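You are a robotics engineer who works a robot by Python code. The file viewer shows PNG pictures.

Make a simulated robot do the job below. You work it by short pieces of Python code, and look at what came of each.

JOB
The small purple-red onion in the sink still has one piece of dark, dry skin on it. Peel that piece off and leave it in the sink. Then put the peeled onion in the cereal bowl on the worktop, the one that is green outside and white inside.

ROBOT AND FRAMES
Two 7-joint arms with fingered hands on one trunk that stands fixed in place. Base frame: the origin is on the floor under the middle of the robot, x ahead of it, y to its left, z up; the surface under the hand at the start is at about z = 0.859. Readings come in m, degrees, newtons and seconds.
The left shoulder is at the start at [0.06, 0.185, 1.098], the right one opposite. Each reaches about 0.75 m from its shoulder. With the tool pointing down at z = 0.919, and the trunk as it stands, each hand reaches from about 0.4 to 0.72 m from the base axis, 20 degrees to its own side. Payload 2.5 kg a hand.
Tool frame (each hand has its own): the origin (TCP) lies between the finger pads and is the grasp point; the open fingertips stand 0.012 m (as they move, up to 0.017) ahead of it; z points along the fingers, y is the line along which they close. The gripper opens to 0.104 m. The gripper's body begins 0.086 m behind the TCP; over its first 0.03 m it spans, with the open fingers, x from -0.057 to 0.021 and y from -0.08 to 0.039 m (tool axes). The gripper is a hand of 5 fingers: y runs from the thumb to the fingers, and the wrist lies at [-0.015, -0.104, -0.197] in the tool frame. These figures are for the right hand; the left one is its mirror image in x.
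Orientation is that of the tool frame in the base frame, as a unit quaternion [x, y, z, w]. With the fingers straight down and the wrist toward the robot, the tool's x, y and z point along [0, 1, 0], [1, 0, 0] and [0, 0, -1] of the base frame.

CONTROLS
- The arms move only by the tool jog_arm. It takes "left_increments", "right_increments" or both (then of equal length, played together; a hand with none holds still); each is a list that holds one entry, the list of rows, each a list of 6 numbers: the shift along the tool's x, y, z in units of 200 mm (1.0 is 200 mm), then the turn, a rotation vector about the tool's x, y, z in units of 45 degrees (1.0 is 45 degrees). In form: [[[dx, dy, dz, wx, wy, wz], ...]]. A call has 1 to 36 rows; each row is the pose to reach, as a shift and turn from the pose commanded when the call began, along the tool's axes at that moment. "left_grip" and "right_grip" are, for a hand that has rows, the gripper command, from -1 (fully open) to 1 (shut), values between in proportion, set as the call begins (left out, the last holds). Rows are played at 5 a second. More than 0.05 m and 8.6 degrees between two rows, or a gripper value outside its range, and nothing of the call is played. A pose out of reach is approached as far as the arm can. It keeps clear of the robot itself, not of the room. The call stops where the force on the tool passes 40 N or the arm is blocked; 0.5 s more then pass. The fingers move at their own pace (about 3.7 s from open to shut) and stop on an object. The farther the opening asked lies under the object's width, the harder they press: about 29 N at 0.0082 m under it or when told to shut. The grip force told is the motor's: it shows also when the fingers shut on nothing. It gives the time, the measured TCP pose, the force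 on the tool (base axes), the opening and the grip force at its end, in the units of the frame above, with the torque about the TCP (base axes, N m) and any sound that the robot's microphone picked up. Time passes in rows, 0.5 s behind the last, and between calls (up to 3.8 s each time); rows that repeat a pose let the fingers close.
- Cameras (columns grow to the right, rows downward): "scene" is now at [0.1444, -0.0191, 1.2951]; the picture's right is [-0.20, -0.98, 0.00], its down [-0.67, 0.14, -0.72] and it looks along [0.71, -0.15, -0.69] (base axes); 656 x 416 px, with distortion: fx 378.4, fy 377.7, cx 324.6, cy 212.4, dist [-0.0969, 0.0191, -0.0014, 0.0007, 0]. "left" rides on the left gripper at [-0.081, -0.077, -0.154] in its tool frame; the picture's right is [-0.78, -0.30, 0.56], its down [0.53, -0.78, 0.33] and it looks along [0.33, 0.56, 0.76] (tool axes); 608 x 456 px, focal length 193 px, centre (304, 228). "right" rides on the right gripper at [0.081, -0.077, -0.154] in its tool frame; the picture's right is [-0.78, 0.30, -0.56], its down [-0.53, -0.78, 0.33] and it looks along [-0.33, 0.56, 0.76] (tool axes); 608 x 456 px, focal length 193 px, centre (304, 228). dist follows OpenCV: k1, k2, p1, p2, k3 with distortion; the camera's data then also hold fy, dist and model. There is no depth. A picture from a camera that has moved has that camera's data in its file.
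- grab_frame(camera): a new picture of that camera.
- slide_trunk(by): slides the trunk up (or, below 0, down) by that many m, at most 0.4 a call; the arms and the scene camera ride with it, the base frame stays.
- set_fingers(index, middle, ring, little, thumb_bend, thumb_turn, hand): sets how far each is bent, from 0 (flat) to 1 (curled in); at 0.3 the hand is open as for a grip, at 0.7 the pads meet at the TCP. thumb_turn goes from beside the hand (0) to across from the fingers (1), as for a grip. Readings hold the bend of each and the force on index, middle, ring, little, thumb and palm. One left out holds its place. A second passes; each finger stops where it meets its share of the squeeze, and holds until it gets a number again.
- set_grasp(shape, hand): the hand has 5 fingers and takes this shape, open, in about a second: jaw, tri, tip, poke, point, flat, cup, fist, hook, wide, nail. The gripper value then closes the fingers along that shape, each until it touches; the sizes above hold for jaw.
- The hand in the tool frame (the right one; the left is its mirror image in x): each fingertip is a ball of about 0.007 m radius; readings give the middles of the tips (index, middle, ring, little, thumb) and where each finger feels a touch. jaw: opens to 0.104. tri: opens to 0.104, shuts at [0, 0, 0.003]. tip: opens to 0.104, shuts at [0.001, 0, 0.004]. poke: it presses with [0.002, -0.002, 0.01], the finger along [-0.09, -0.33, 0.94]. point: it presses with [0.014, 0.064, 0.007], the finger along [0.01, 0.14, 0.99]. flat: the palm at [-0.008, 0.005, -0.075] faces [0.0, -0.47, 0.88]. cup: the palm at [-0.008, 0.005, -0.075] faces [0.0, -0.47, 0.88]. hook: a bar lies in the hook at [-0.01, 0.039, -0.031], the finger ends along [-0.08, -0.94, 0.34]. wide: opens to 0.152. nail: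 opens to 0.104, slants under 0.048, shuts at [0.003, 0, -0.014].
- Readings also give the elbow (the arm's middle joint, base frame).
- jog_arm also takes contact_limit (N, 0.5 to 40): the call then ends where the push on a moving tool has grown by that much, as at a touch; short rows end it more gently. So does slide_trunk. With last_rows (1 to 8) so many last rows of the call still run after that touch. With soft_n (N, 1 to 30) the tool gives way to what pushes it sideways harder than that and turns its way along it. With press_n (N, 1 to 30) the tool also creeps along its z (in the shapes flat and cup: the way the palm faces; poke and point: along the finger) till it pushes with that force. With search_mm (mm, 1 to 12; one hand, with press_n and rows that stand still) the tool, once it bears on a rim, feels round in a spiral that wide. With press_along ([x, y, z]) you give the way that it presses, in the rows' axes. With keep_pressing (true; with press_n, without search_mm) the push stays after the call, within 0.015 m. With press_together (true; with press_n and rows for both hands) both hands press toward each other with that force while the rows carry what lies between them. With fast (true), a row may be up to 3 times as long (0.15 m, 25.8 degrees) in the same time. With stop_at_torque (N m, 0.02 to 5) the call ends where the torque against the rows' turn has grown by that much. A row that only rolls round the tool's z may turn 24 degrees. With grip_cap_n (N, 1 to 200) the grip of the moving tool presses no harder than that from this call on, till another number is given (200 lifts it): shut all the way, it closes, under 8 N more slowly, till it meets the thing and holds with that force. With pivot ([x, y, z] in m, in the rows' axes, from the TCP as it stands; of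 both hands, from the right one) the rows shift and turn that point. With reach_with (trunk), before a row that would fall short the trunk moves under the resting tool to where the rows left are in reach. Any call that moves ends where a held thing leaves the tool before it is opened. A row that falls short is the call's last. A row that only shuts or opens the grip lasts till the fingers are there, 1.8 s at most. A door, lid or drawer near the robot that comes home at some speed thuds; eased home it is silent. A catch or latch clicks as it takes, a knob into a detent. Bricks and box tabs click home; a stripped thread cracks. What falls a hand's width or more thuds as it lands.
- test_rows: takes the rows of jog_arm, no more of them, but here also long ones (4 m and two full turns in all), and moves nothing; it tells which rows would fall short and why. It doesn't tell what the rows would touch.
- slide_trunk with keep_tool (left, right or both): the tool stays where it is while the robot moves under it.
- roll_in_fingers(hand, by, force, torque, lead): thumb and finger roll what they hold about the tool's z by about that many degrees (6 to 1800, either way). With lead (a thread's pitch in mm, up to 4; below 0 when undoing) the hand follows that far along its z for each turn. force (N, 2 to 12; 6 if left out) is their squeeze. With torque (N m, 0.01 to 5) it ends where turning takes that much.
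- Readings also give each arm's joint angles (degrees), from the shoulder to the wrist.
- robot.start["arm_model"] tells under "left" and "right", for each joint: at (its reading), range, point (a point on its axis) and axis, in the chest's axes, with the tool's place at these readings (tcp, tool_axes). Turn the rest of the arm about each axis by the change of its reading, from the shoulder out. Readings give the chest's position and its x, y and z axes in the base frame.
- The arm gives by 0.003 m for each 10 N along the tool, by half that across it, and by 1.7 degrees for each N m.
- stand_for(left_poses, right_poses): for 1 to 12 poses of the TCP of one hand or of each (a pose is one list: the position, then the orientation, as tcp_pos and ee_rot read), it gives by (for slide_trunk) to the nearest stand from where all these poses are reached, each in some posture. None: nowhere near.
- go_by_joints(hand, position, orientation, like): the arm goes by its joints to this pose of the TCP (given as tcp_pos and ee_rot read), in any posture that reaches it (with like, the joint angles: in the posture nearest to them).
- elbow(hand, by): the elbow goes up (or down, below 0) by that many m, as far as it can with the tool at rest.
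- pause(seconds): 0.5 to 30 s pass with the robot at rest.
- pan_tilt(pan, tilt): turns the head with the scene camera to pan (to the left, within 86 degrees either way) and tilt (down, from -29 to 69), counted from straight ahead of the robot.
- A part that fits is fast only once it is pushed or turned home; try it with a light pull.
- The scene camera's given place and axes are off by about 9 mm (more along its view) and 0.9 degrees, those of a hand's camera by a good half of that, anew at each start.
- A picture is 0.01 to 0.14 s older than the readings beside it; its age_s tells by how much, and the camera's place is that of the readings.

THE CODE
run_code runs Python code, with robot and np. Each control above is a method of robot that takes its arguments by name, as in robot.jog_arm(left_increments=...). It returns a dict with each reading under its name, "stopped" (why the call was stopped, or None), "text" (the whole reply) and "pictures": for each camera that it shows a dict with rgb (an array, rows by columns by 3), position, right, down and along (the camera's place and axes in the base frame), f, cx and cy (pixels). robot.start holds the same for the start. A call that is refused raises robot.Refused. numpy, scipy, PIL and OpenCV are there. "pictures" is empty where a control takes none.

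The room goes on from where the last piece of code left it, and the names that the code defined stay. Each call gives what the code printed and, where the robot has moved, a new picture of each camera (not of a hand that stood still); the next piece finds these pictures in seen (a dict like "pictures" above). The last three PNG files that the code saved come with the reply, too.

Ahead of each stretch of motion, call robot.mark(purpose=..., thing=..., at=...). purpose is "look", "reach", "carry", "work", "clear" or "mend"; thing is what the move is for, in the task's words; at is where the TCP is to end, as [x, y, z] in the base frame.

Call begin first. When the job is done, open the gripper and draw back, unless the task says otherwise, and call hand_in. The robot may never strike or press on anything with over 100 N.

Request:
begin()

```text
The code runs in /workdir/runs/start0.
time: 0.0
left_tcp_pos: [0.362, 0.1252, 1.2217]
left_ee_rot: [0.707, 0.707, -0.001, -0.002]
left_contact_force: [-0.2, -0.4, 0.6]
left_torque: [-0.02, -0.01, -0.02]
left_grip_width: 0.1033
left_grasp_force: 0.0
left_shape: jaw
left_bend: [0.3, 0.3, 0.3, 0.3, 0.3, 0.97]
left_finger forces: [0.0, 0.0, 0.1, 0.0, 0.0, 0.0]
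left_fingertips: [[-0.0055, 0.0575, 0.0027], [0.0116, 0.0591, 0.004], [0.028, 0.0602, -0.0001], [0.0434, 0.0577, -0.019], [0.0002, -0.0593, 0.0022]]
left_joint angles: [132.2, 37.3, -66.8, 97.2, 98.0, -115.4, 62.6]
left_elbow: [0.2225, 0.3327, 1.2574]
right_tcp_pos: [0.4406, -0.2159, 1.1423]
right_ee_rot: [0.707, 0.707, 0.0, -0.001]
right_contact_force: [-0.1, 0.9, 0.7]
right_torque: [0.03, 0.01, 0.01]
right_grip_width: 0.1037
right_grasp_force: 0.1
right_shape: jaw
right_bend: [0.3, 0.3, 0.3, 0.3, 0.3, 0.97]
right_finger forces: [0.2, 0.0, 0.0, 0.0, 0.0, 0.0]
right_fingertips: [[0.0069, 0.0578, 0.0024], [-0.0108, 0.0582, 0.0035], [-0.028, 0.0589, -0.0001], [-0.043, 0.0564, -0.0193], [0.0, -0.059, 0.0019]]
right_joint angles: [103.9, 49.0, -51.5, 100.1, -102.2, 112.3, -136.4]
right_elbow: [0.2404, -0.379, 1.1568]
trunk travel left (down, up): [-0.653, 0.197]
chest position: [0.0041, -0.0006, 1.0984]
chest axes: [[1.0, -0.0002, -0.0034], [0.0002, 1.0, 0.0004], [0.0034, -0.0004, 1.0]]
head pan, tilt: [-11.6, 43.3]
at 0 s; pictures: scene, right, left
```

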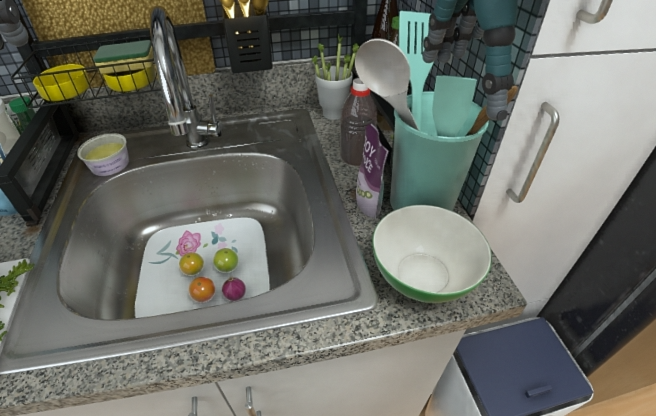

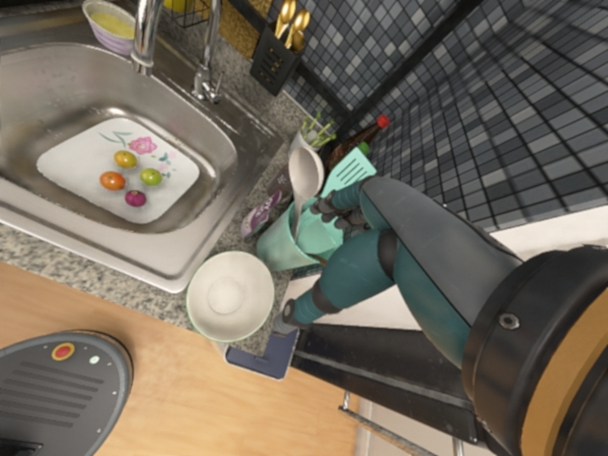

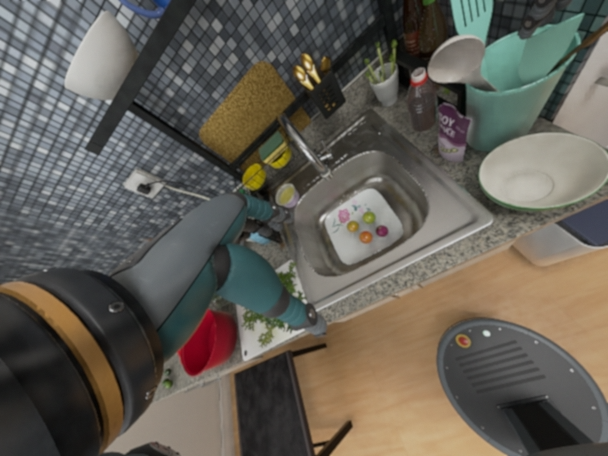

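```python
import numpy as np, cv2
from PIL import Image
S=robot.start
print(S.keys())
for k,v in S['pictures'].items():
    print(k,{a:(b if a!='rgb' else b.shape) for a,b in v.items()})
print(S['arm_model'])
def crop(pic,x0,y0,x1,y1,s,name):
    im=Image.fromarray(np.asarray(pic['rgb']).astype(np.uint8)).crop((x0,y0,x1,y1))
    im=im.resize((int((x1-x0)*s),int((y1-y0)*s)),Image.BICUBIC); im.save(name)
crop(S['pictures']['scene'],160,230,280,320,8,'a.png')
crop(S['pictures']['right'],85,135,185,220,9,'b.png')
crop(S['pictures']['left'],330,195,410,260,10,'c.png')
```

```text
dict_keys(['stopped', 'text', 'time', 'left_tcp_pos', 'left_ee_rot', 'left_contact_force', 'left_torque', 'left_grip_width', 'left_grasp_force', 'left_shape', 'left_bend', 'left_finger forces', 'left_fingertips', 'left_joint angles', 'left_elbow', 'right_tcp_pos', 'right_ee_rot', 'right_contact_force', 'right_torque', 'right_grip_width', 'right_grasp_force', 'right_shape', 'right_bend', 'right_finger forces', 'right_fingertips', 'right_joint angles', 'right_elbow', 'trunk travel left (down, up)', 'chest position', 'chest axes', 'head pan, tilt', 'pictures', 'arm_model'])
scene {'position': array([ 0.1444, -0.0191,  1.2951]), 'right': array([-2.015e-01, -9.795e-01,  3.000e-04]), 'down': array([-0.6748,  0.1386, -0.7249]), 'along': array([ 0.71  , -0.1463, -0.6889]), 'f': 378.4, 'cx': 324.6, 'cy': 212.4, 'fy': 377.7, 'dist': array([-0.0969,  0.0191, -0.0014,  0.0007,  0.    ]), 'model': 'radial', 'age_s': 0.048, 'rgb': (416, 656, 3)}
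right {'position': array([ 0.3632, -0.1328,  1.2983]), 'right': array([ 0.2965, -0.7768,  0.5556]), 'down': array([-0.7773, -0.5343, -0.3324]), 'along': array([ 0.555 , -0.3333, -0.7622]), 'f': 193.1, 'cx': 304.0, 'cy': 228.0, 'age_s': 0.039, 'rgb': (456, 608, 3)}
left {'position': array([0.284 , 0.0412, 1.3749]), 'right': array([-0.2957, -0.7773, -0.5554]), 'down': array([-0.7783,  0.5332, -0.3319]), 'along': array([ 0.554 ,  0.3342, -0.7625]), 'f': 193.1, 'cx': 304.0, 'cy': 228.0, 'age_s': 0.032, 'rgb': (456, 608, 3)}
{'left': {'at': [132.19, 37.25, -66.8, 97.2, 97.97, -115.4, 62.65], 'range': [[-66.0, 170.0], [-23.0, 147.0], [-147.0, 147.0], [2.0, 144.0], [-164.0, 164.0], [-115.0, 115.0], [-172.0, 172.0]], 'point': [[0.0563, 0.1253, 0.0001], [0.0563, 0.1855, 0.0001], [0.1039, 0.2345, 0.0435], [0.218, 0.3344, 0.1582], [0.2358, 0.2791, 0.219], [0.248, 0.1402, 0.3219], [0.2814, 0.1401, 0.2782]], 'axis': [[0.0, -1.0, 0.0004], [-0.674, 0.0003, 0.7387], [-0.588, -0.6055, -0.5362], [0.7957, -0.3138, -0.5181], [-0.0707, 0.8015, -0.5938], [-0.7061, -0.4607, -0.5378], [-0.6062, 0.0007, 0.7953]], 'slides': [False, False, False, False, False, False, False], 'tcp': [0.3536, 0.1249, 0.1253], 'tool_axes': [[-0.0007, 1.0, -0.0014], [1.0, 0.0007, 0.0055], [0.0055, -0.0014, -1.0]]}, 'right': {'at': [103.94, 48.99, -51.49, 100.08, -102.18, 112.34, -136.42], 'range': [[-66.0, 170.0], [-23.0, 147.0], [-147.0, 147.0], [2.0, 144.0], [-164.0, 164.0], [-115.0, 115.0], [-172.0, 172.0]], 'point': [[0.0563, -0.1243, 0.0002], [0.0563, -0.1845, 0.0002], [0.1078, -0.2456, 0.0132], [0.2365, -0.378, 0.0585], [0.2752, -0.339, 0.1221], [0.3277, -0.2284, 0.2449], [0.361, -0.2284, 0.2012]], 'axis': [[0.0, -1.0, 0.0004], [0.2442, -0.0004, -0.9697], [0.6363, -0.7546, 0.1606], [-0.6468, -0.4083, 0.6442], [0.3027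, 0.6379, 0.7082], [-0.5479, 0.7244, -0.4183], [0.6063, -0.0007, -0.7953]], 'slides': [False, False, False, False, False, False, False], 'tcp': [0.4332, -0.2135, 0.0482], 'tool_axes': [[0.0005, 1.0, -0.0005], [1.0, -0.0005, 0.0056], [0.0056, -0.0005, -1.0]]}}
at 0 s; pictures: a.png, b.png, c.png
```

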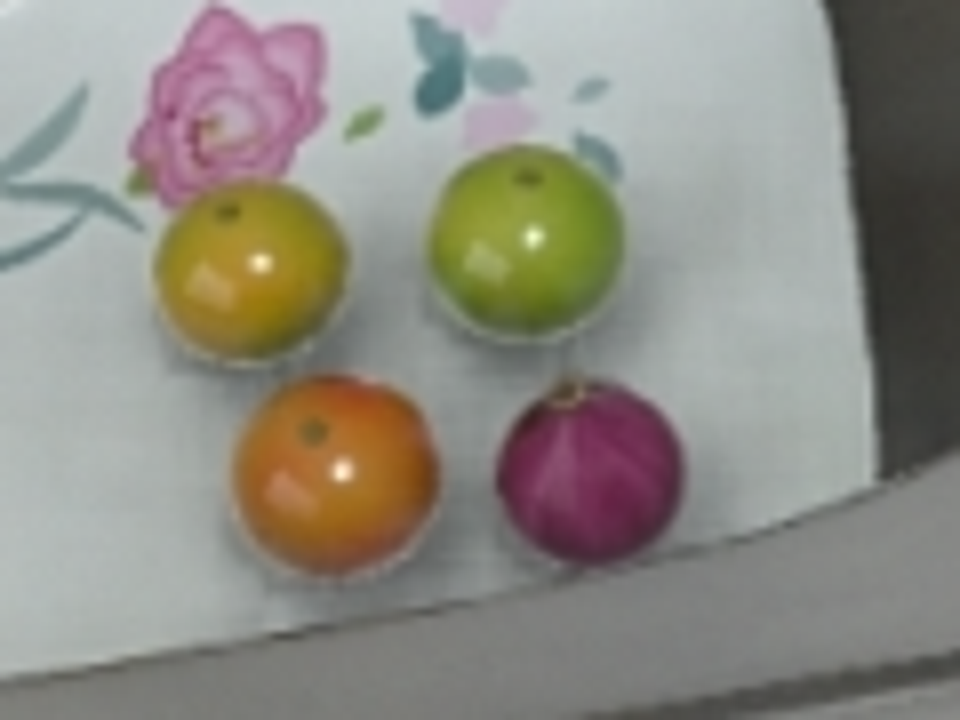

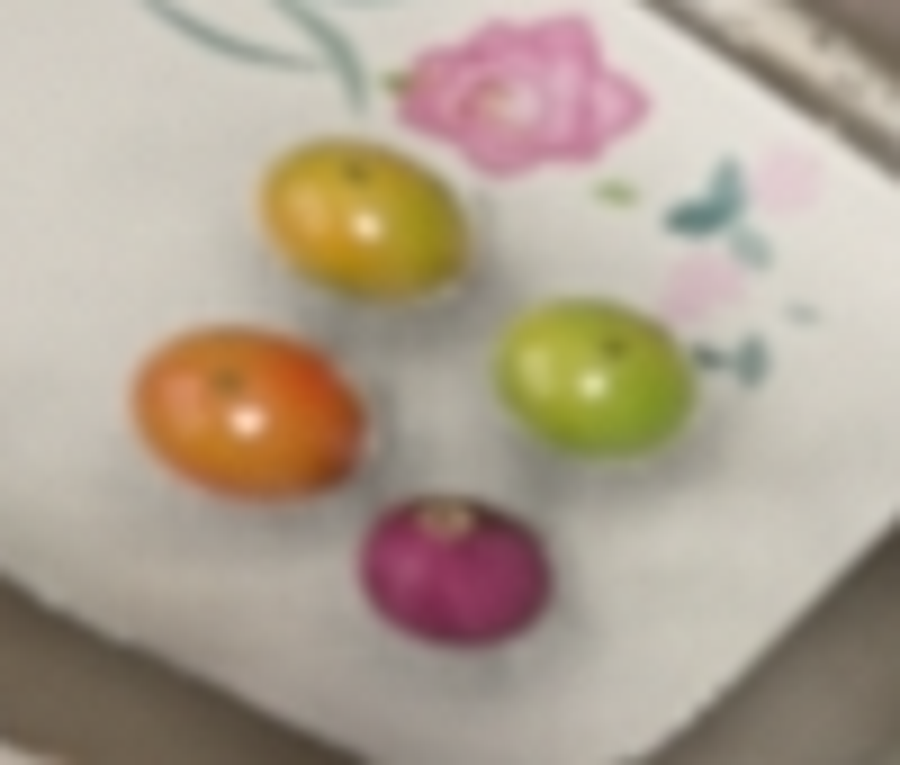

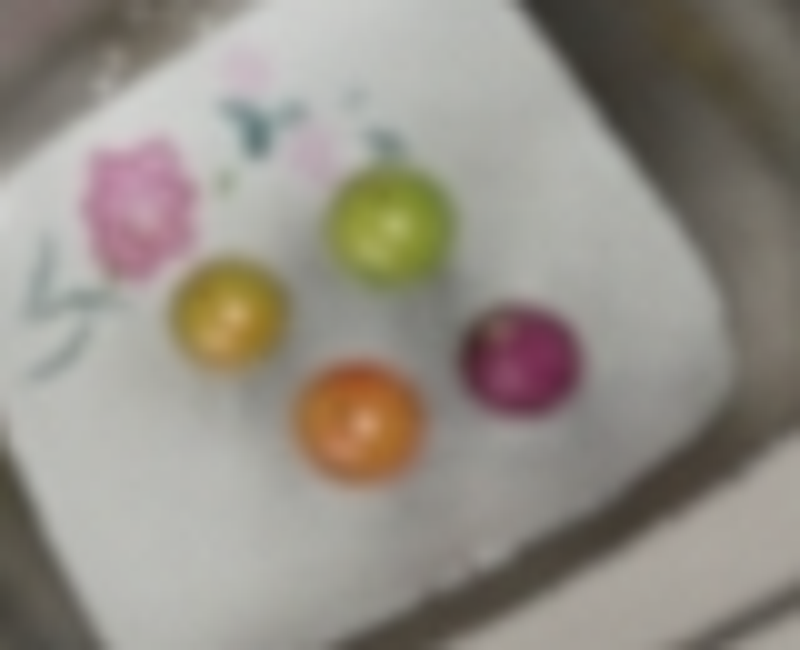

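```python
from scipy.spatial.transform import Rotation as Rot, Slerp
np.set_printoptions(precision=4,suppress=True,linewidth=160)
def ray(pic,u,v):
    if 'dist' in pic:
        K=np.array([[pic['f'],0,pic['cx']],[0,pic['fy'],pic['cy']],[0,0,1]])
        x,y=cv2.undistortPoints(np.array([[[u,v]]],float),K,np.array(pic['dist']))[0,0]
    else:
        x,y=(u-pic['cx'])/pic['f'],(v-pic['cy'])/pic['f']
    d=x*np.array(pic['right'])+y*np.array(pic['down'])+np.array(pic['along'])
    return np.array(pic['position']),d/np.linalg.norm(d)
def proj(pic,p):
    q=np.array(p)-pic['position']; c=np.array([q@pic['right'],q@pic['down'],q@pic['along']])
    if 'dist' in pic:
        K=np.array([[pic['f'],0,pic['cx']],[0,pic['fy'],pic['cy']],[0,0,1]])
        return cv2.projectPoints(c[None],np.zeros(3),np.zeros(3),K,np.array(pic['dist']))[0][0,0]
    return np.array([pic['cx']+pic['f']*c[0]/c[2],pic['cy']+pic['f']*c[1]/c[2]])
def tri(obs):
    A=np.zeros((3,3));b=np.zeros(3)
    for pic,u,v in obs:
        o,d=ray(pic,u,v);M=np.eye(3)-np.outer(d,d);A+=M;b+=M@o
    p=np.linalg.solve(A,b)
    return p,[np.round(proj(pic,p)-[u,v],1).tolist() for pic,u,v in obs]
def onz(pic,u,v,z):
    o,d=ray(pic,u,v);return o+d*(z-o[2])/d[2]
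P0=S['pictures'];sc,rc,lc=P0['scene'],P0['right'],P0['left']
def A(x,y):return (sc,160+x/8-.5,230+y/8-.5)
def B(x,y):return (rc,85+x/9-.5,135+y/9-.5)
def C(x,y):return (lc,330+x/10-.5,195+y/10-.5)
for n,o in dict(onion=[A(591,472),B(455,570),C(520,360)],orange=[A(336,474),B(248,412),C(360,422)],yellow=[A(251,270),B(365,220),C(230,315)],green=[A(526,241),B(594,378),C(390,228)],
  otop=[A(568,395),B(447,519),C(497,330)],leaf=[A(365,123),B(615,192),C(226,180)],leaf2=[A(440,90),B(695,220),C(258,145)]).items():
    print(n,*tri(o))
crop(sc,0,0,656,416,2,'a.png');crop(rc,0,0,400,400,3,'b.png');crop(lc,250,0,608,330,3,'c.png')
```

```text
onion [0.5521 0.0609 0.7504] [[-0.9, -1.3], [0.7, 1.4], [-0.3, 0.3]]
orange [0.56   0.1152 0.7544] [[-0.8, -1.7], [0.9, 1.9], [-0.5, 0.4]]
yellow [0.6226 0.1358 0.7527] [[-0.3, -1.4], [0.4, 1.8], [-0.6, 0.2]]
green [0.6175 0.0727 0.7538] [[-0.6, -1.1], [0.4, 1.4], [-0.4, 0.1]]
otop [0.5533 0.061  0.7769] [[-0.8, -1.3], [0.7, 1.5], [-0.4, 0.3]]
leaf [0.6845 0.1153 0.7308] [[-0.1, -1.2], [0.3, 1.4], [-0.5, 0.2]]
leaf2 [0.6919 0.0973 0.7296] [[-0.4, -0.6], [-0.0, 1.2], [-0.4, -0.2]]
at 0 s; pictures: a.png, b.png, c.png
```

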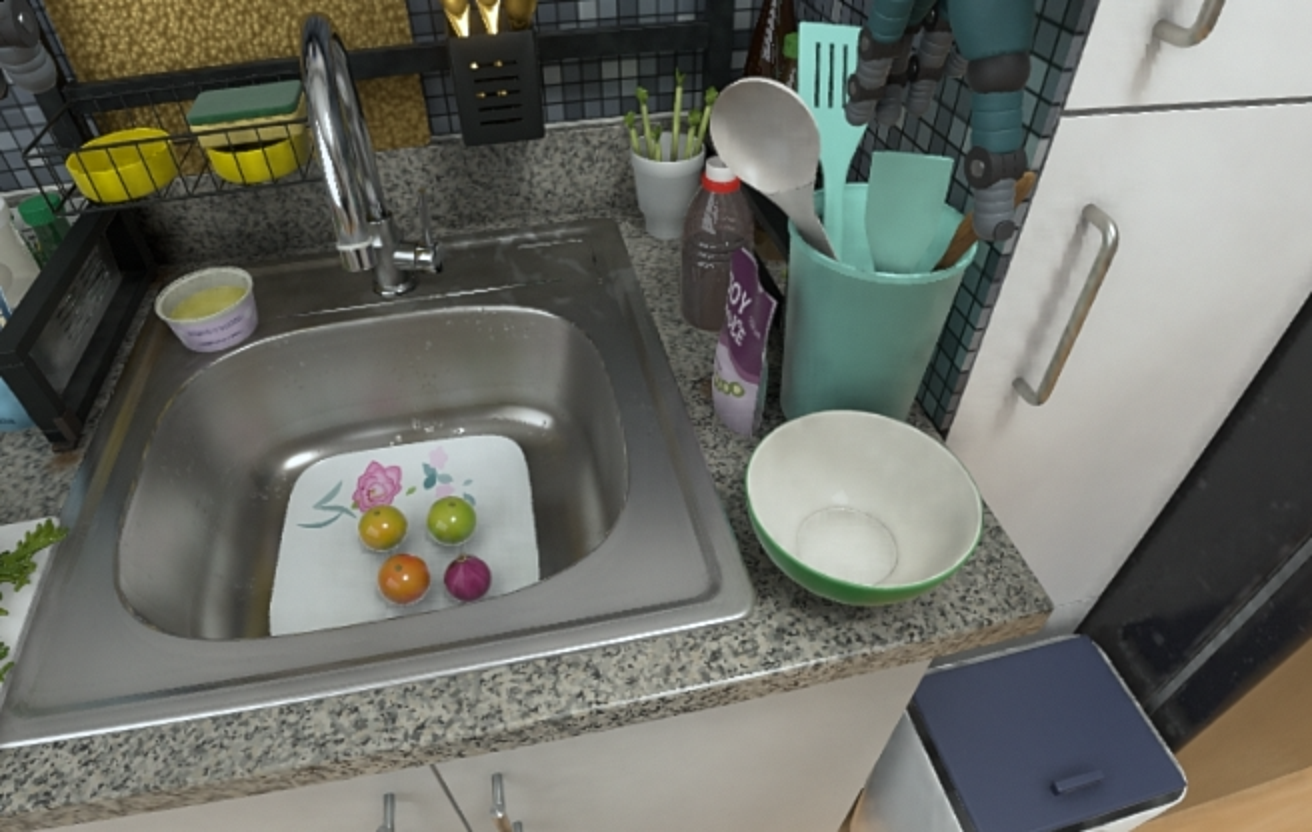

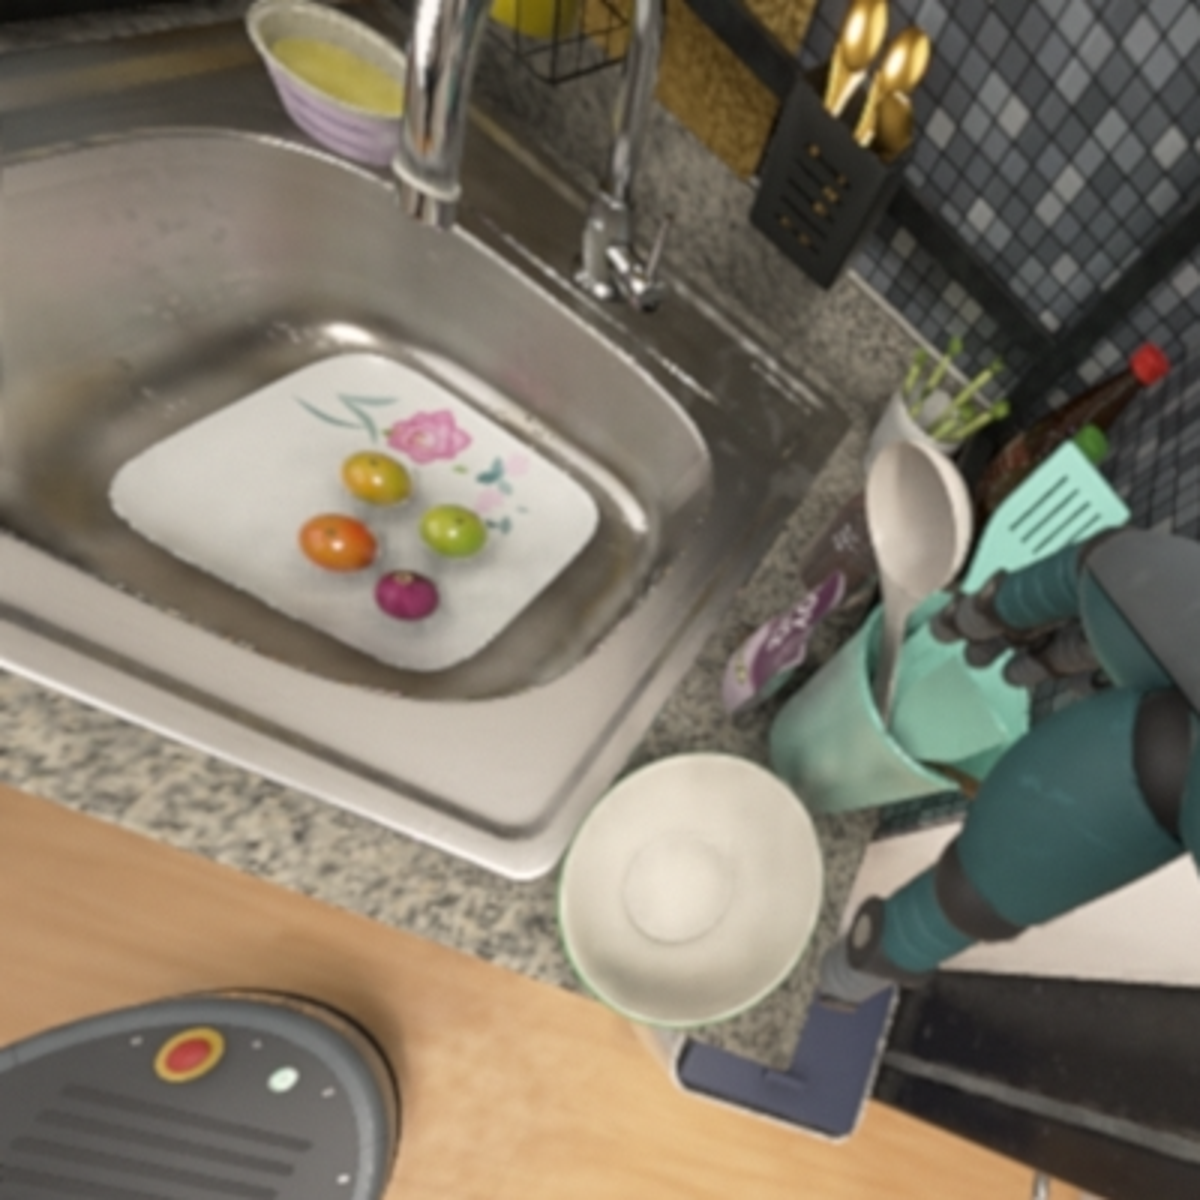

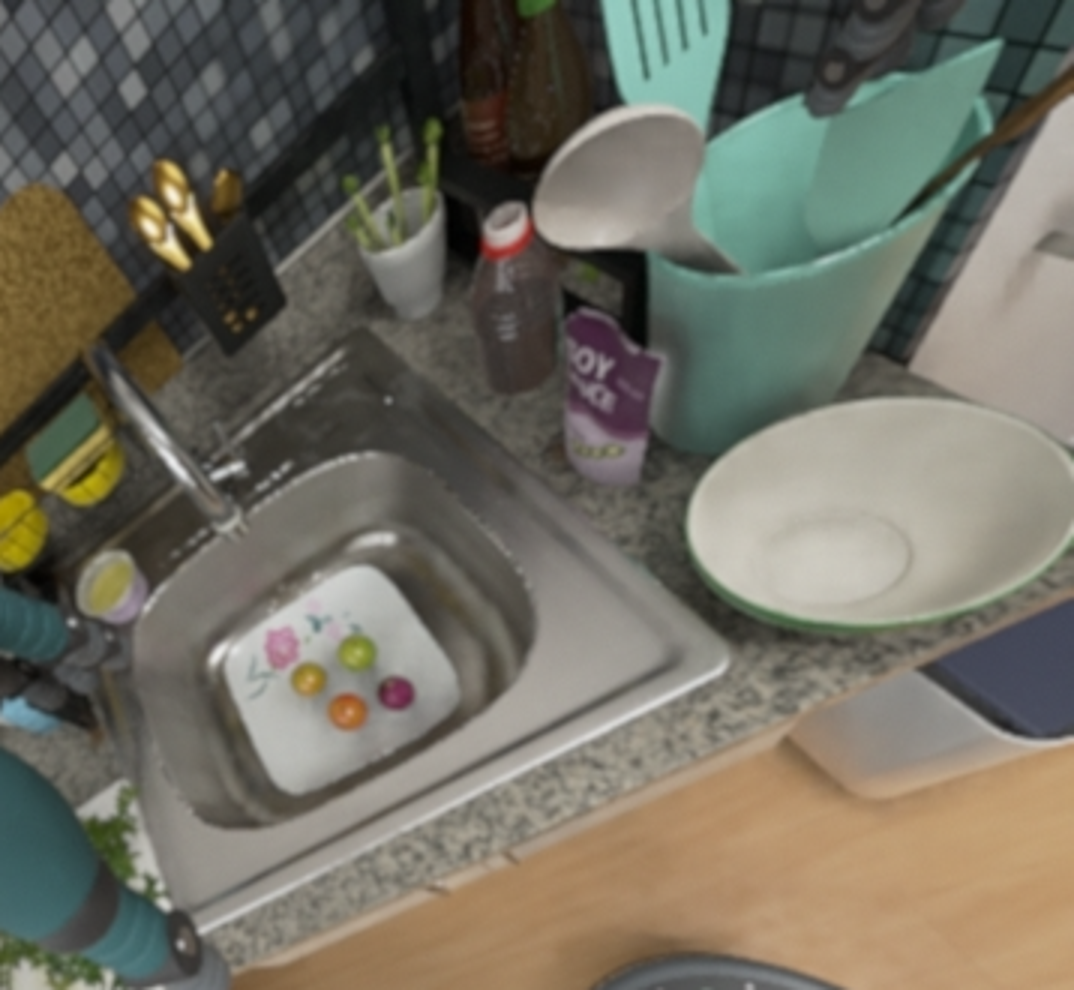

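```python
def A2(x,y):return (sc,x/2-.5,y/2-.5)
def B2(x,y):return (rc,x/3-.5,y/3-.5)
def C2(x,y):return (lc,250+x/3-.5,y/3-.5)
for n,o in dict(spout=[A2(358,268),B2(425,220),C2(236,530)],tapbase=[A2(395,288),B2(597,285)],bowlbot=[A2(846,546),B2(679,889),C2(835,560)],
   sinkcorner=[A2(748,610),B2(527,880),C2(728,665)],sinkback=[A2(615,220),B2(848,415),C2(362,328)],ladle=[A2(765,135),B2(918,520),C2(620,178)],
   soytop=[A2(742,250),B2(838,578),C2(585,310)]).items():
    print(n,*tri(o))
print('rim')
for x,y in [(120,560),(135,615),(200,640),(330,627),(470,601),(560,572),(620,510),(622,430),(590,340),(520,307),(400,315),(250,345),(170,400),(135,470)]:
    print(onz(*A2(x,y),0.862))
print('bowl rim')
for z in (0.92,0.93,0.94,0.95):
  for f,pts in ((A2,[(748,480),(850,410),(980,510),(880,590),(790,555),(940,440)]),(B2,[(563,890),(700,755),(822,880),(680,1020),(600,985),(790,790)]),(C2,[(688,525),(900,397),(860,622),(1040,430),(1020,570)])):
    p=np.array([onz(*f(x,y),z)[:2] for x,y in pts]);s=np.linalg.lstsq(np.c_[2*p,np.ones(len(p))],(p**2).sum(1),rcond=None)[0]
    print(z,s[:2],np.sqrt(s[2]+s[:2]@s[:2]))
print('onion dia',186/8/378.4*np.linalg.norm(np.array([0.552,0.061,0.75])-sc['position'])*0.94)
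def avg(cam,n=8):
    ps=[robot.grab_frame(camera=cam)['pictures'][cam] for i in range(n)]
    p=dict(ps[-1]);p['rgb']=np.mean([np.asarray(q['rgb'],float) for q in ps],0).round().astype(np.uint8);return p
a=avg('scene');b=avg('right');c=avg('left')
crop(a,213,268,255,310,20,'a.png');crop(b,115,178,157,220,20,'b.png');crop(c,367,216,397,246,24,'c.png')
```

```text
spout [0.6373 0.0892 1.0132] [[1.7, -0.7], [-0.3, 0.3], [-0.7, 0.6]]
tapbase [0.8495 0.1081 0.8617] [[0.2, 0.1], [-0.0, -0.2]]
bowlbot [ 0.4236 -0.2106  0.8851] [[-1.2, 0.4], [0.2, 0.2], [0.8, -0.5]]
sinkcorner [ 0.3965 -0.1322  0.874 ] [[-2.6, 0.0], [0.9, 0.1], [1.7, -0.1]]
sinkback [ 0.8973 -0.1315  0.888 ] [[-1.3, -0.3], [-0.6, 1.5], [-0.2, -1.4]]
ladle [ 0.5902 -0.186   1.102 ] [[0.5, 0.9], [-1.8, 0.7], [-0.2, -2.9]]
soytop [ 0.611  -0.183   1.0074] [[-0.7, 0.3], [-0.1, 0.4], [0.3, -0.8]]
rim
[0.5284 0.2976 0.862 ]
[0.4766 0.2729 0.862 ]
[0.4484 0.2224 0.862 ]
[0.4435 0.1357 0.862 ]
[0.4469 0.0426 0.862 ]
[ 0.4589 -0.0201  0.862 ]
[ 0.506  -0.0707  0.862 ]
[ 0.5905 -0.0872  0.862 ]
[ 0.7177 -0.0791  0.862 ]
[ 0.7864 -0.0182  0.862 ]
[0.7981 0.101  0.862 ]
[0.7794 0.2451 0.862 ]
[0.7099 0.3047 0.862 ]
[0.6234 0.3122 0.862 ]
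bowl rim
0.92 [ 0.442  -0.2259] 0.07837246119049526
0.92 [ 0.432  -0.2158] 0.0760640586401861
0.92 [ 0.4367 -0.2205] 0.07456740807594205
0.93 [ 0.4341 -0.2203] 0.07628308605878302
0.93 [ 0.4302 -0.2136] 0.0740533777350793
0.93 [ 0.4333 -0.2147] 0.07292820367770214
0.94 [ 0.4261 -0.2148] 0.07419371092707226
0.94 [ 0.4283 -0.2114] 0.072042696829973
0.94 [ 0.43  -0.209] 0.07128899927946183
0.95 [ 0.4182 -0.2093] 0.07210433579536213
0.95 [ 0.4265 -0.2092] 0.07003201592486522
0.95 [ 0.4266 -0.2032] 0.06964979488122171
onion dia 0.0395825996403315
at 0 s; pictures: a.png, b.png, c.png
```

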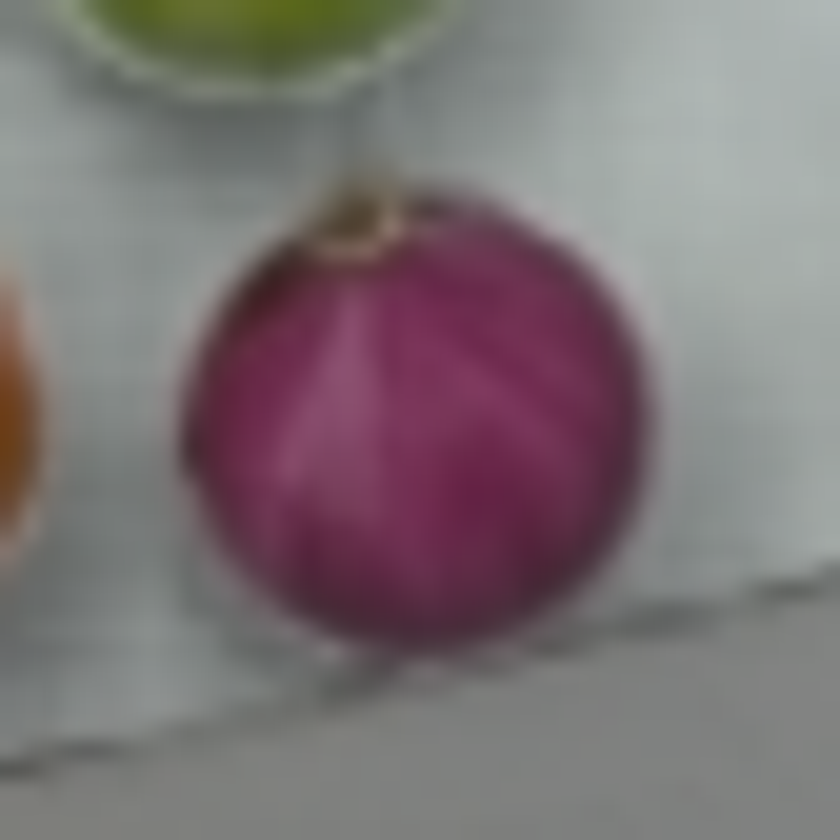

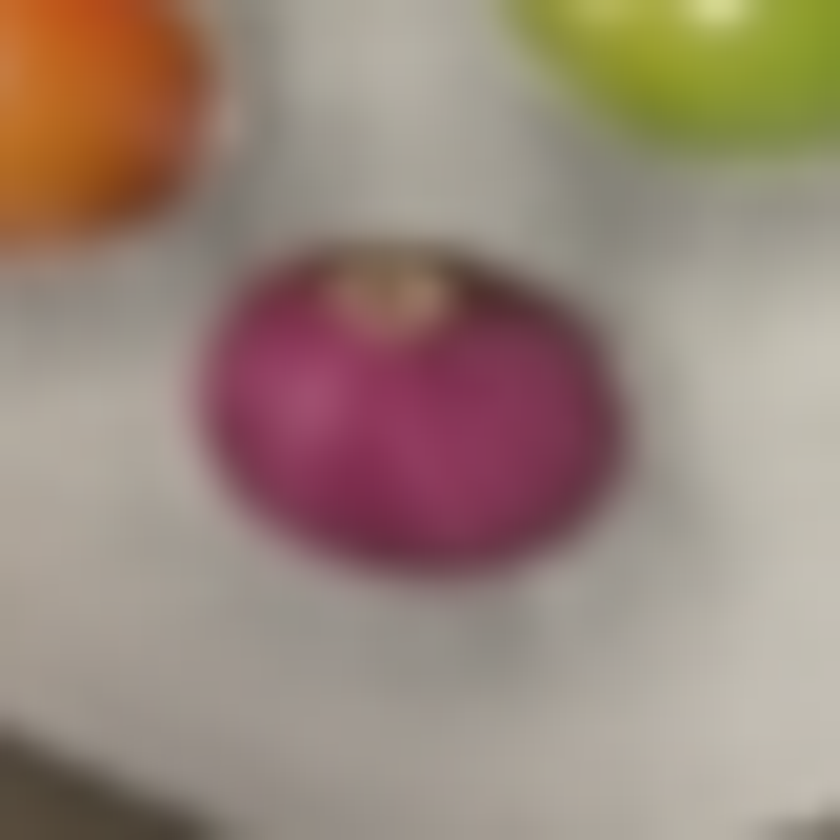

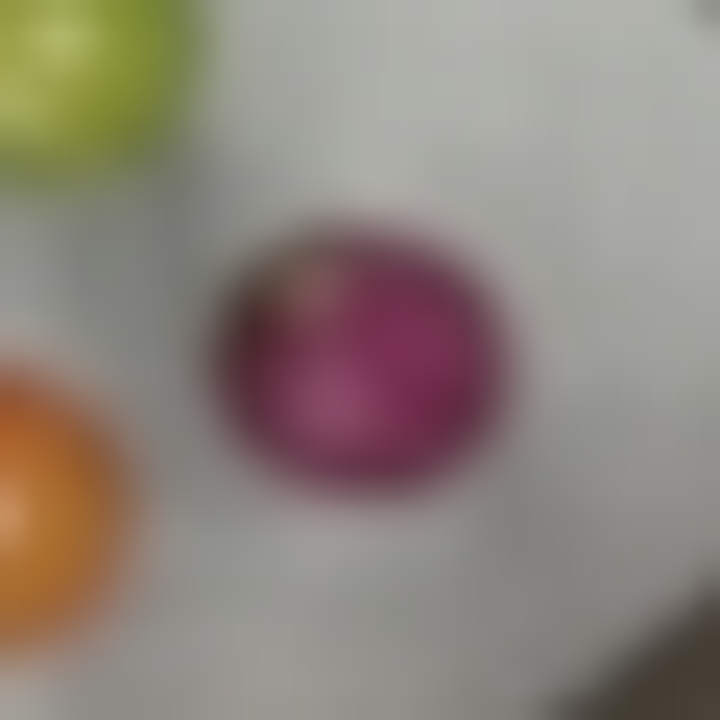

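```python
ST=dict(S)
def upd(r):
    for k,v in r.items():
        if k not in('pictures',): ST[k]=v
    return r
def pose(h): return np.array(ST[h+'_tcp_pos'],float),Rot.from_quat(ST[h+'_ee_rot'])
R0=Rot.from_matrix(np.array([[0,1,0],[1,0,0],[0,0,-1.]]).T)
def yaw(a): return Rot.from_euler('z',a,degrees=True)*R0
from scipy.interpolate import CubicSpline, PchipInterpolator
from scipy.spatial.transform import RotationSpline
def path(h,wps,n=None,v=0.03,w=6.5,start=None):
    p0,r0=start or pose(h)
    ps=np.array([p0]+[np.array(p,float) for p,_ in wps]);rs=Rot.concatenate([r0]+[r for _,r in wps])
    seg=[max(np.linalg.norm(ps[i+1]-ps[i])/v,np.degrees((rs[i].inv()*rs[i+1]).magnitude())/w,1e-3) for i in range(len(ps)-1)]
    t=np.r_[0,np.cumsum(seg)]
    if n is None:n=int(min(36,max(2,np.ceil(t[-1]*1.25))))
    u=np.arange(1,n+1)/n;a=0.2
    s=np.where(u<a,u*u/(2*a),np.where(u>1-a,1-a-(1-u)**2/(2*a),u-a/2))/(1-a)*t[-1];s=np.clip(s,0,t[-1])
    P=PchipInterpolator(t,ps)(s);R=Slerp(t,rs)(s)
    return P,R
def rows(h,P,R,start=None):
    p0,r0=start or pose(h)
    return [[ (list(r0.inv().apply(P[i]-p0)/0.2)+list(np.degrees((r0.inv()*R[i]).as_rotvec())/45)) for i in range(len(P))]]
def show(r,hs=('left','right')):
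    print('t',r.get('time'),'stopped:',r.get('stopped'))
    for h in hs:
        for k in('tcp_pos','ee_rot','contact_force','torque','grip_width','grasp_force','bend','finger forces','fingertips','joint angles','elbow'):
            if h+'_'+k in r: print(' ',h,k,np.array(r[h+'_'+k]).tolist())
    print([ (k,r[k]) for k in r if k not in S and k!='pictures'])
AM=S['arm_model']
def fk(h,q,chest=None):
    m=AM[h];R=np.eye(3);t=np.zeros(3);pts=[]
    for i in range(7):
        p=np.array(m['point'][i]);ax=np.array(m['axis'][i]);ax=ax/np.linalg.norm(ax)
        pts.append(R@p+t)
        Ri=Rot.from_rotvec(ax*np.radians(q[i]-m['at'][i])).as_matrix()
        t=t+R@(p-Ri@p);R=R@Ri
    Cp=np.array(ST['chest position'] if chest is None else chest);CA=np.array(ST['chest axes']).T
    return Cp+CA@(R@np.array(m['tcp'])+t),Rot.from_matrix(CA@R@np.array(m['tool_axes']).T),np.array([Cp+CA@p for p in pts])
from scipy.optimize import least_squares
def ik(h,p,r,q0=None,chest=None):
    q0=np.array(ST[h+'_joint angles'] if q0 is None else q0,float);rg=np.array(AM[h]['range'])
    q0=np.clip(q0,rg[:,0]+.1,rg[:,1]-.1)
    def f(q):
        a,b,_=fk(h,q,chest);return np.r_[(a-p)*1000,np.degrees((b*r.inv()).as_rotvec())*3,(q-q0)*0.02]
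    s=least_squares(f,q0,bounds=(rg[:,0],rg[:,1]));return s.x,np.linalg.norm(s.fun[:3]),np.linalg.norm(s.fun[3:6])/3
print(fk('right',ST['right_joint angles'])[0])
ON=np.array([0.552,0.061,0.750])
wp=[([0.46,-0.07,1.05],yaw(-15)),([0.525,0.05,0.92],yaw(-45)),([0.548,0.061,0.83],yaw(-52))]
P,R=path('right',wp);print(len(P))
q=None
for i in range(len(P)):
    q,e1,e2=ik('right',P[i],R[i],q);pts=fk('right',q)[2]
    print(P[i],q.round(0),round(e1,1),'elbow',pts[3],'wrist',pts[5],'cam',P[i]+R[i].apply([0.081,-0.077,-0.154]))
print(robot.test_rows(right_increments=rows('right',P,R))['text'])
print(robot.stand_for(right_poses=[list(ON)+list(yaw(-52).as_quat())])['text'])
```

```text
[ 0.4376 -0.2142  1.1448]
19
[ 0.4406 -0.2122  1.1405] [ 103.   49.  -52.  100. -103.  112. -136.] 0.0 elbow [ 0.2422 -0.3778  1.1541] wrist [ 0.3364 -0.2269  1.3379] cam [ 0.3643 -0.131   1.2947]
[ 0.4408 -0.2012  1.135 ] [ 103.   47.  -53.  102. -103.  112. -133.] 0.0 elbow [ 0.2468 -0.3735  1.1535] wrist [ 0.3364 -0.214   1.3324] cam [ 0.366  -0.1186  1.2892]
[ 0.4417 -0.1832  1.1255] [ 102.   45.  -54.  104. -105.  112. -128.] 0.0 elbow [ 0.255  -0.3653  1.1526] wrist [ 0.3369 -0.1929  1.3229] cam [ 0.3693 -0.0984  1.2797]
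[ 0.444  -0.1589  1.1118] [ 101.   42.  -56.  105. -107.  113. -121.] 0.0 elbow [ 0.2669 -0.352   1.1511] wrist [ 0.3388 -0.1641  1.3092] cam [ 0.3751 -0.0711  1.2659]
[ 0.4474 -0.1332  1.096 ] [ 100.   37.  -58.  106. -109.  113. -114.] 0.0 elbow [ 0.2799 -0.3354  1.1488] wrist [ 0.3421 -0.1337  1.2934] cam [ 0.3826 -0.0424  1.2501]
[ 0.4517 -0.1087  1.0795] [  99.   33.  -61.  106. -112.  114. -108.] 0.0 elbow [ 0.2921 -0.317   1.1454] wrist [ 0.3464 -0.1044  1.2768] cam [ 0.391  -0.015   1.2336]
[ 0.4565 -0.0854  1.0623] [  98.   28.  -64.  105. -115.  114. -102.] 0.0 elbow [ 0.3029 -0.2976  1.1409] wrist [ 0.3515 -0.0763  1.2596] cam [0.4001 0.011  1.2163]
[ 0.4617 -0.0632  1.0445] [  97.   24.  -67.  103. -118.  115.  -97.] 0.0 elbow [ 0.3125 -0.2765  1.1357] wrist [ 0.3574 -0.0481  1.2418] cam [0.4108 0.0363 1.1985]
[ 0.4696 -0.04    1.0261] [  96.   18.  -70.   99. -121.  115.  -91.] 0.0 elbow [ 0.321  -0.2506  1.1317] wrist [ 0.3668 -0.0162  1.2233] cam [0.4271 0.0634 1.1801]
[ 0.4799 -0.0163  1.0069] [  95.   12.  -73.   93. -124.  115.  -86.] 0.0 elbow [ 0.3273 -0.2217  1.1255] wrist [0.3795 0.016  1.2042] cam [0.4463 0.0903 1.1609]
[0.4918 0.0063 0.9868] [  93.    6.  -76.   85. -126.  114.  -83.] 0.0 elbow [ 0.3303 -0.192   1.1185] wrist [0.3944 0.0468 1.1841] cam [0.4671 0.1153 1.1408]
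[0.504  0.0259 0.9657] [  92.   -1.  -78.   75. -129.  112.  -80.] 0.0 elbow [ 0.3299 -0.1628  1.1108] wrist [0.4104 0.0744 1.163 ] cam [0.4885 0.1366 1.1197]
[0.5155 0.0411 0.9433] [  90.   -6.  -80.   65. -131.  110.  -78.] 0.0 elbow [ 0.3265 -0.1353  1.1023] wrist [0.4262 0.0972 1.1406] cam [0.5092 0.1527 1.0973]
[0.5252 0.0501 0.9195] [  88.  -12.  -82.   55. -132.  108.  -76.] 0.0 elbow [ 0.3208 -0.1113  1.0927] wrist [0.4408 0.1133 1.1168] cam [0.5281 0.1618 1.0735]
[0.5332 0.0553 0.8932] [  86.  -15.  -84.   47. -134.  104.  -76.] 0.0 elbow [ 0.3149 -0.0944  1.0815] wrist [0.4514 0.1218 1.0905] cam [0.5405 0.1668 1.0472]
[0.54   0.059  0.8666] [  83.  -20.  -85.   38. -135.   99.  -76.] 0.0 elbow [ 0.3065 -0.0757  1.0706] wrist [0.4606 0.1284 1.0639] cam [0.5513 0.1702 1.0206]
[0.5446 0.0606 0.8465] [  82.  -23.  -89.   30. -133.   95.  -76.] 0.5 elbow [ 0.2989 -0.0613  1.0656] wrist [0.4662 0.131  1.0438] cam [0.5587 0.1714 1.0005]
[0.5472 0.061  0.8341] [  81.  -23.  -90.   30. -133.   93.  -75.] 2.3 elbow [ 0.298  -0.0613  1.0594] wrist [0.4668 0.1289 1.0318] cam [0.563  0.1716 0.9881]
[0.548 0.061 0.83 ] [  80.  -23.  -90.   29. -134.   93.  -74.] 2.9 elbow [ 0.2976 -0.0613  1.0572] wrist [0.467  0.1282 1.0278] cam [0.5644 0.1715 0.984 ]
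right hand would fall short: row 17, 18, 19 (row 17: the arm would meet the robot's body; short by 0.011 m and 1.0 degrees; no clear posture reaches the last pose from here; it does with the tool turned by [15.0, -2.0, 0.0] degrees about the base axes; with reach_with the robot looks for a place from which the rows are in reach)
right fingertips at the last pose, as now bent (base frame): [[0.588, 0.02, 0.828], [0.575, 0.009, 0.827], [0.562, -0.001, 0.831], [0.549, -0.009, 0.85], [0.511, 0.109, 0.829]]
by: None
at 0 s; pictures: scene
```

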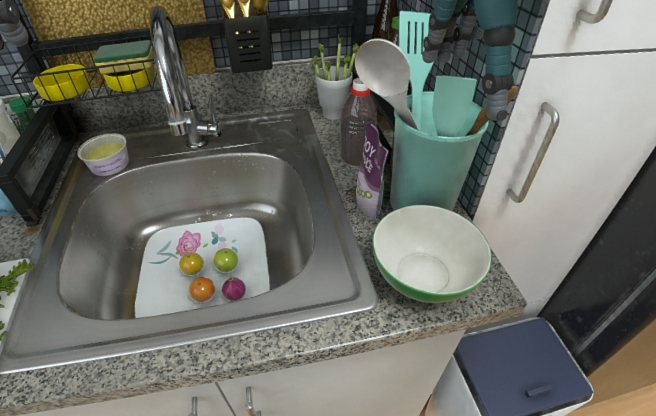

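```python
def ori(a,tx=0,ty=0): return yaw(a)*Rot.from_euler('y',ty,degrees=True)*Rot.from_euler('x',tx,degrees=True)
for a in(-55,-45,-35):
  for tx in (0,10,18):
    for ty in (0,8,14):
        r=ori(a,tx,ty);w=ON+r.apply([-0.015,-0.104,-0.197])
        t=robot.stand_for(right_poses=[list(ON)+list(r.as_quat())])['text']
        print(a,tx,ty,'wrist',w,round(np.linalg.norm(w-[0.06,-0.185,1.098]),3),t)
for a in(-55,):
    print('left',robot.stand_for(left_poses=[list(ON)+list(ori(a).as_quat())])['text'])
print('right125',robot.stand_for(right_poses=[list(ON)+list(ori(125).as_quat())])['text'])
```

```text
-55 0 0 wrist [0.4801 0.1376 0.947 ] 0.551 by: None
-55 0 8 wrist [0.4577 0.1219 0.943 ] 0.526 by: None
-55 0 14 wrist [0.4414 0.1105 0.9375] 0.508 by: -0.1
-55 10 0 wrist [0.5006 0.1083 0.9621] 0.546 by: None
-55 10 8 wrist [0.4765 0.0914 0.9579] 0.519 by: None
-55 10 14 wrist [0.4589 0.0791 0.9521] 0.5 by: -0.1
-55 18 0 wrist [0.5179 0.0836 0.9695] 0.546 by: None
-55 18 8 wrist [0.493  0.0661 0.9653] 0.518 by: None
-55 18 14 wrist [0.4748 0.0533 0.9593] 0.498 by: -0.1
-45 0 0 wrist [0.4679 0.1239 0.947 ] 0.533 by: None
-45 0 8 wrist [0.4486 0.1046 0.943 ] 0.509 by: -0.1
-45 0 14 wrist [0.4345 0.0905 0.9375] 0.492 by: -0.1
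-45 10 0 wrist [0.4932 0.0986 0.9621] 0.535 by: None
-45 10 8 wrist [0.4724 0.0779 0.9579] 0.509 by: -0.1
-45 10 14 wrist [0.4572 0.0627 0.9521] 0.49 by: -0.1
-45 18 0 wrist [0.5145 0.0773 0.9695] 0.54 by: None
-45 18 8 wrist [0.493  0.0558 0.9653] 0.513 by: -0.1
-45 18 14 wrist [0.4773 0.0401 0.9593] 0.494 by: -0.1
-35 0 0 wrist [0.4582 0.1084 0.947 ] 0.517 by: -0.1
-35 0 8 wrist [0.4426 0.086  0.943 ] 0.494 by: -0.1
-35 0 14 wrist [0.4311 0.0697 0.9375] 0.478 by: -0.1
-35 10 0 wrist [0.4875 0.0878 0.9621] 0.525 by: None
-35 10 8 wrist [0.4707 0.0638 0.9579] 0.5 by: -0.1
-35 10 14 wrist [0.4583 0.0462 0.9521] 0.483 by: -0.1
-35 18 0 wrist [0.5122 0.0705 0.9695] 0.535 by: None
-35 18 8 wrist [0.4948 0.0456 0.9653] 0.51 by: -0.1
-35 18 14 wrist [0.482  0.0274 0.9593] 0.492 by: -0.1
left by: -0.1
right125 by: None
at 0 s; pictures: scene
```

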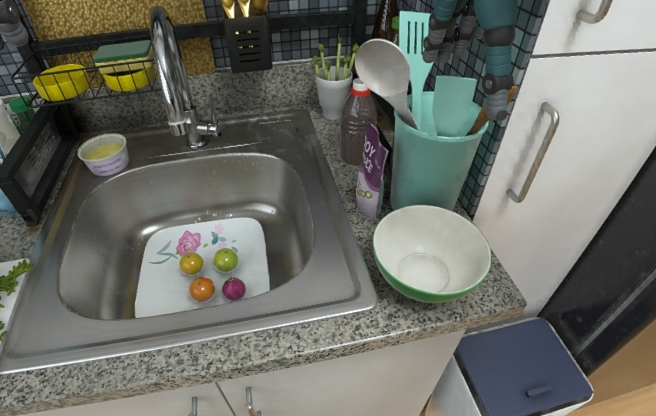

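```python
RG=ori(-47,10,14)
print(RG.as_matrix())
wp=[([0.46,-0.08,1.08],ori(-20,4,6)),([0.525,0.052,0.965],RG)]
P,R=path('right',wp);print(len(P))
q=None
for i in range(len(P)):
    q,e1,e2=ik('right',P[i],R[i],q);pts=fk('right',q)[2]
    print(P[i],q.round(0),round(e1,1),'elbow',pts[3],'wrist',pts[5],'cam',P[i]+R[i].apply([0.081,-0.077,-0.154]))
print(robot.test_rows(right_increments=rows('right',P,R))['text'])
ch=np.array(ST['chest position'])-[0,0,0.1]
for p in ([0.54,0.058,0.81],ON):
    q,e1,e2=ik('right',p,RG,q,ch);pts=fk('right',q,ch)[2]
    print(p,q.round(0),round(e1,1),'elbow',pts[3],'wrist',pts[5],pts[6],'cam',p+RG.apply([0.081,-0.077,-0.154]))
```

```text
[[ 0.7096  0.7024  0.0558]
 [ 0.6617 -0.6916  0.2895]
 [ 0.2419 -0.1685 -0.9556]]
15
[ 0.4408 -0.2113  1.1408] [ 103.   49.  -52.  100. -103.  112. -136.] 0.0 elbow [ 0.2428 -0.3772  1.1544] wrist [ 0.3368 -0.2262  1.3383] cam [ 0.3651 -0.1302  1.2954]
[ 0.4415 -0.1975  1.136 ] [ 103.   47.  -53.  101. -103.  112. -131.] 0.0 elbow [ 0.2491 -0.3709  1.1548] wrist [ 0.338  -0.2112  1.3339] cam [ 0.3692 -0.1158  1.2918]
[ 0.4434 -0.1751  1.1275] [ 103.   43.  -54.  102. -105.  113. -124.] 0.0 elbow [ 0.2598 -0.3592  1.1552] wrist [ 0.3407 -0.1867  1.3259] cam [ 0.3767 -0.0923  1.2853]
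[ 0.4467 -0.1489  1.1164] [ 102.   39.  -56.  103. -106.  114. -116.] 0.0 elbow [ 0.2725 -0.3436  1.1549] wrist [ 0.3452 -0.1583  1.3156] cam [ 0.3868 -0.0655  1.2766]
[ 0.4509 -0.1238  1.1044] [ 101.   35.  -58.  102. -108.  114. -109.] 0.0 elbow [ 0.2845 -0.3266  1.1536] wrist [ 0.3507 -0.1309  1.3043] cam [ 0.3978 -0.0402  1.2669]
[ 0.4556 -0.0997  1.0916] [ 100.   31.  -60.  101. -110.  115. -102.] 0.0 elbow [ 0.2954 -0.3089  1.151 ] wrist [ 0.3569 -0.1047  1.2923] cam [ 0.4095 -0.0164  1.2563]
[ 0.4607 -0.0769  1.0781] [  99.   27.  -62.  100. -112.  115.  -96.] 0.0 elbow [ 0.3048 -0.2909  1.1472] wrist [ 0.3634 -0.0799  1.2795] cam [0.4213 0.0056 1.245 ]
[ 0.467  -0.0549  1.0635] [  98.   23.  -63.   98. -114.  115.  -90.] 0.0 elbow [ 0.3126 -0.2734  1.1418] wrist [ 0.3698 -0.0566  1.265 ] cam [0.4334 0.0256 1.2326]
[ 0.4748 -0.0336  1.0479] [  96.   19.  -65.   96. -117.  114.  -84.] 0.0 elbow [ 0.3193 -0.2553  1.1352] wrist [ 0.3779 -0.034   1.2495] cam [0.4469 0.0445 1.2191]
[ 0.4841 -0.013   1.0311] [  95.   15.  -67.   92. -119.  113.  -80.] 0.0 elbow [ 0.3245 -0.2368  1.1279] wrist [ 0.3874 -0.0121  1.2329] cam [0.4615 0.0623 1.2044]
[0.4945 0.0067 1.0134] [  93.   11.  -69.   88. -122.  111.  -75.] 0.0 elbow [ 0.3283 -0.2179  1.1199] wrist [0.3982 0.0089 1.2153] cam [0.4772 0.0788 1.1887]
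[0.506  0.0256 0.9947] [  91.    7.  -71.   82. -124.  109.  -72.] 0.0 elbow [ 0.3305 -0.1987  1.1116] wrist [0.4102 0.0289 1.1968] cam [0.4938 0.094  1.1719]
[0.5164 0.0405 0.9785] [  90.    3.  -72.   77. -126.  107.  -69.] 0.0 elbow [ 0.331  -0.1822  1.1047] wrist [0.421  0.0449 1.1808] cam [0.5081 0.1056 1.1571]
[0.5228 0.0492 0.9684] [  89.    1.  -73.   74. -127.  106.  -68.] 0.0 elbow [ 0.3308 -0.1719  1.1005] wrist [0.4277 0.0541 1.1708] cam [0.5169 0.1122 1.1478]
[0.525 0.052 0.965] [  89.    0.  -73.   72. -128.  105.  -67.] 0.0 elbow [ 0.3306 -0.1685  1.0992] wrist [0.43   0.0571 1.1675] cam [0.5198 0.1143 1.1447]
every row is in reach
right fingertips at the last pose, as now bent (base frame): [[0.57, 0.018, 0.955], [0.558, 0.007, 0.95], [0.546, -0.006, 0.949], [0.533, -0.02, 0.964], [0.483, 0.095, 0.974]]
[0.54, 0.058, 0.81] [  84.   -1.  -77.   68. -132.   98.  -67.] 0.0 elbow [ 0.3289 -0.1613  0.9727] wrist [0.445  0.0631 1.0125] [0.4707 0.053  0.965 ] cam [0.5348 0.1203 0.9897]
[0.552 0.061 0.75 ] [  78.   -3.  -81.   61. -135.   90.  -67.] 0.0 elbow [ 0.3238 -0.1521  0.9451] wrist [0.457  0.0661 0.9525] [0.4827 0.056  0.905 ] cam [0.5468 0.1233 0.9297]
at 0 s; pictures: scene
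```

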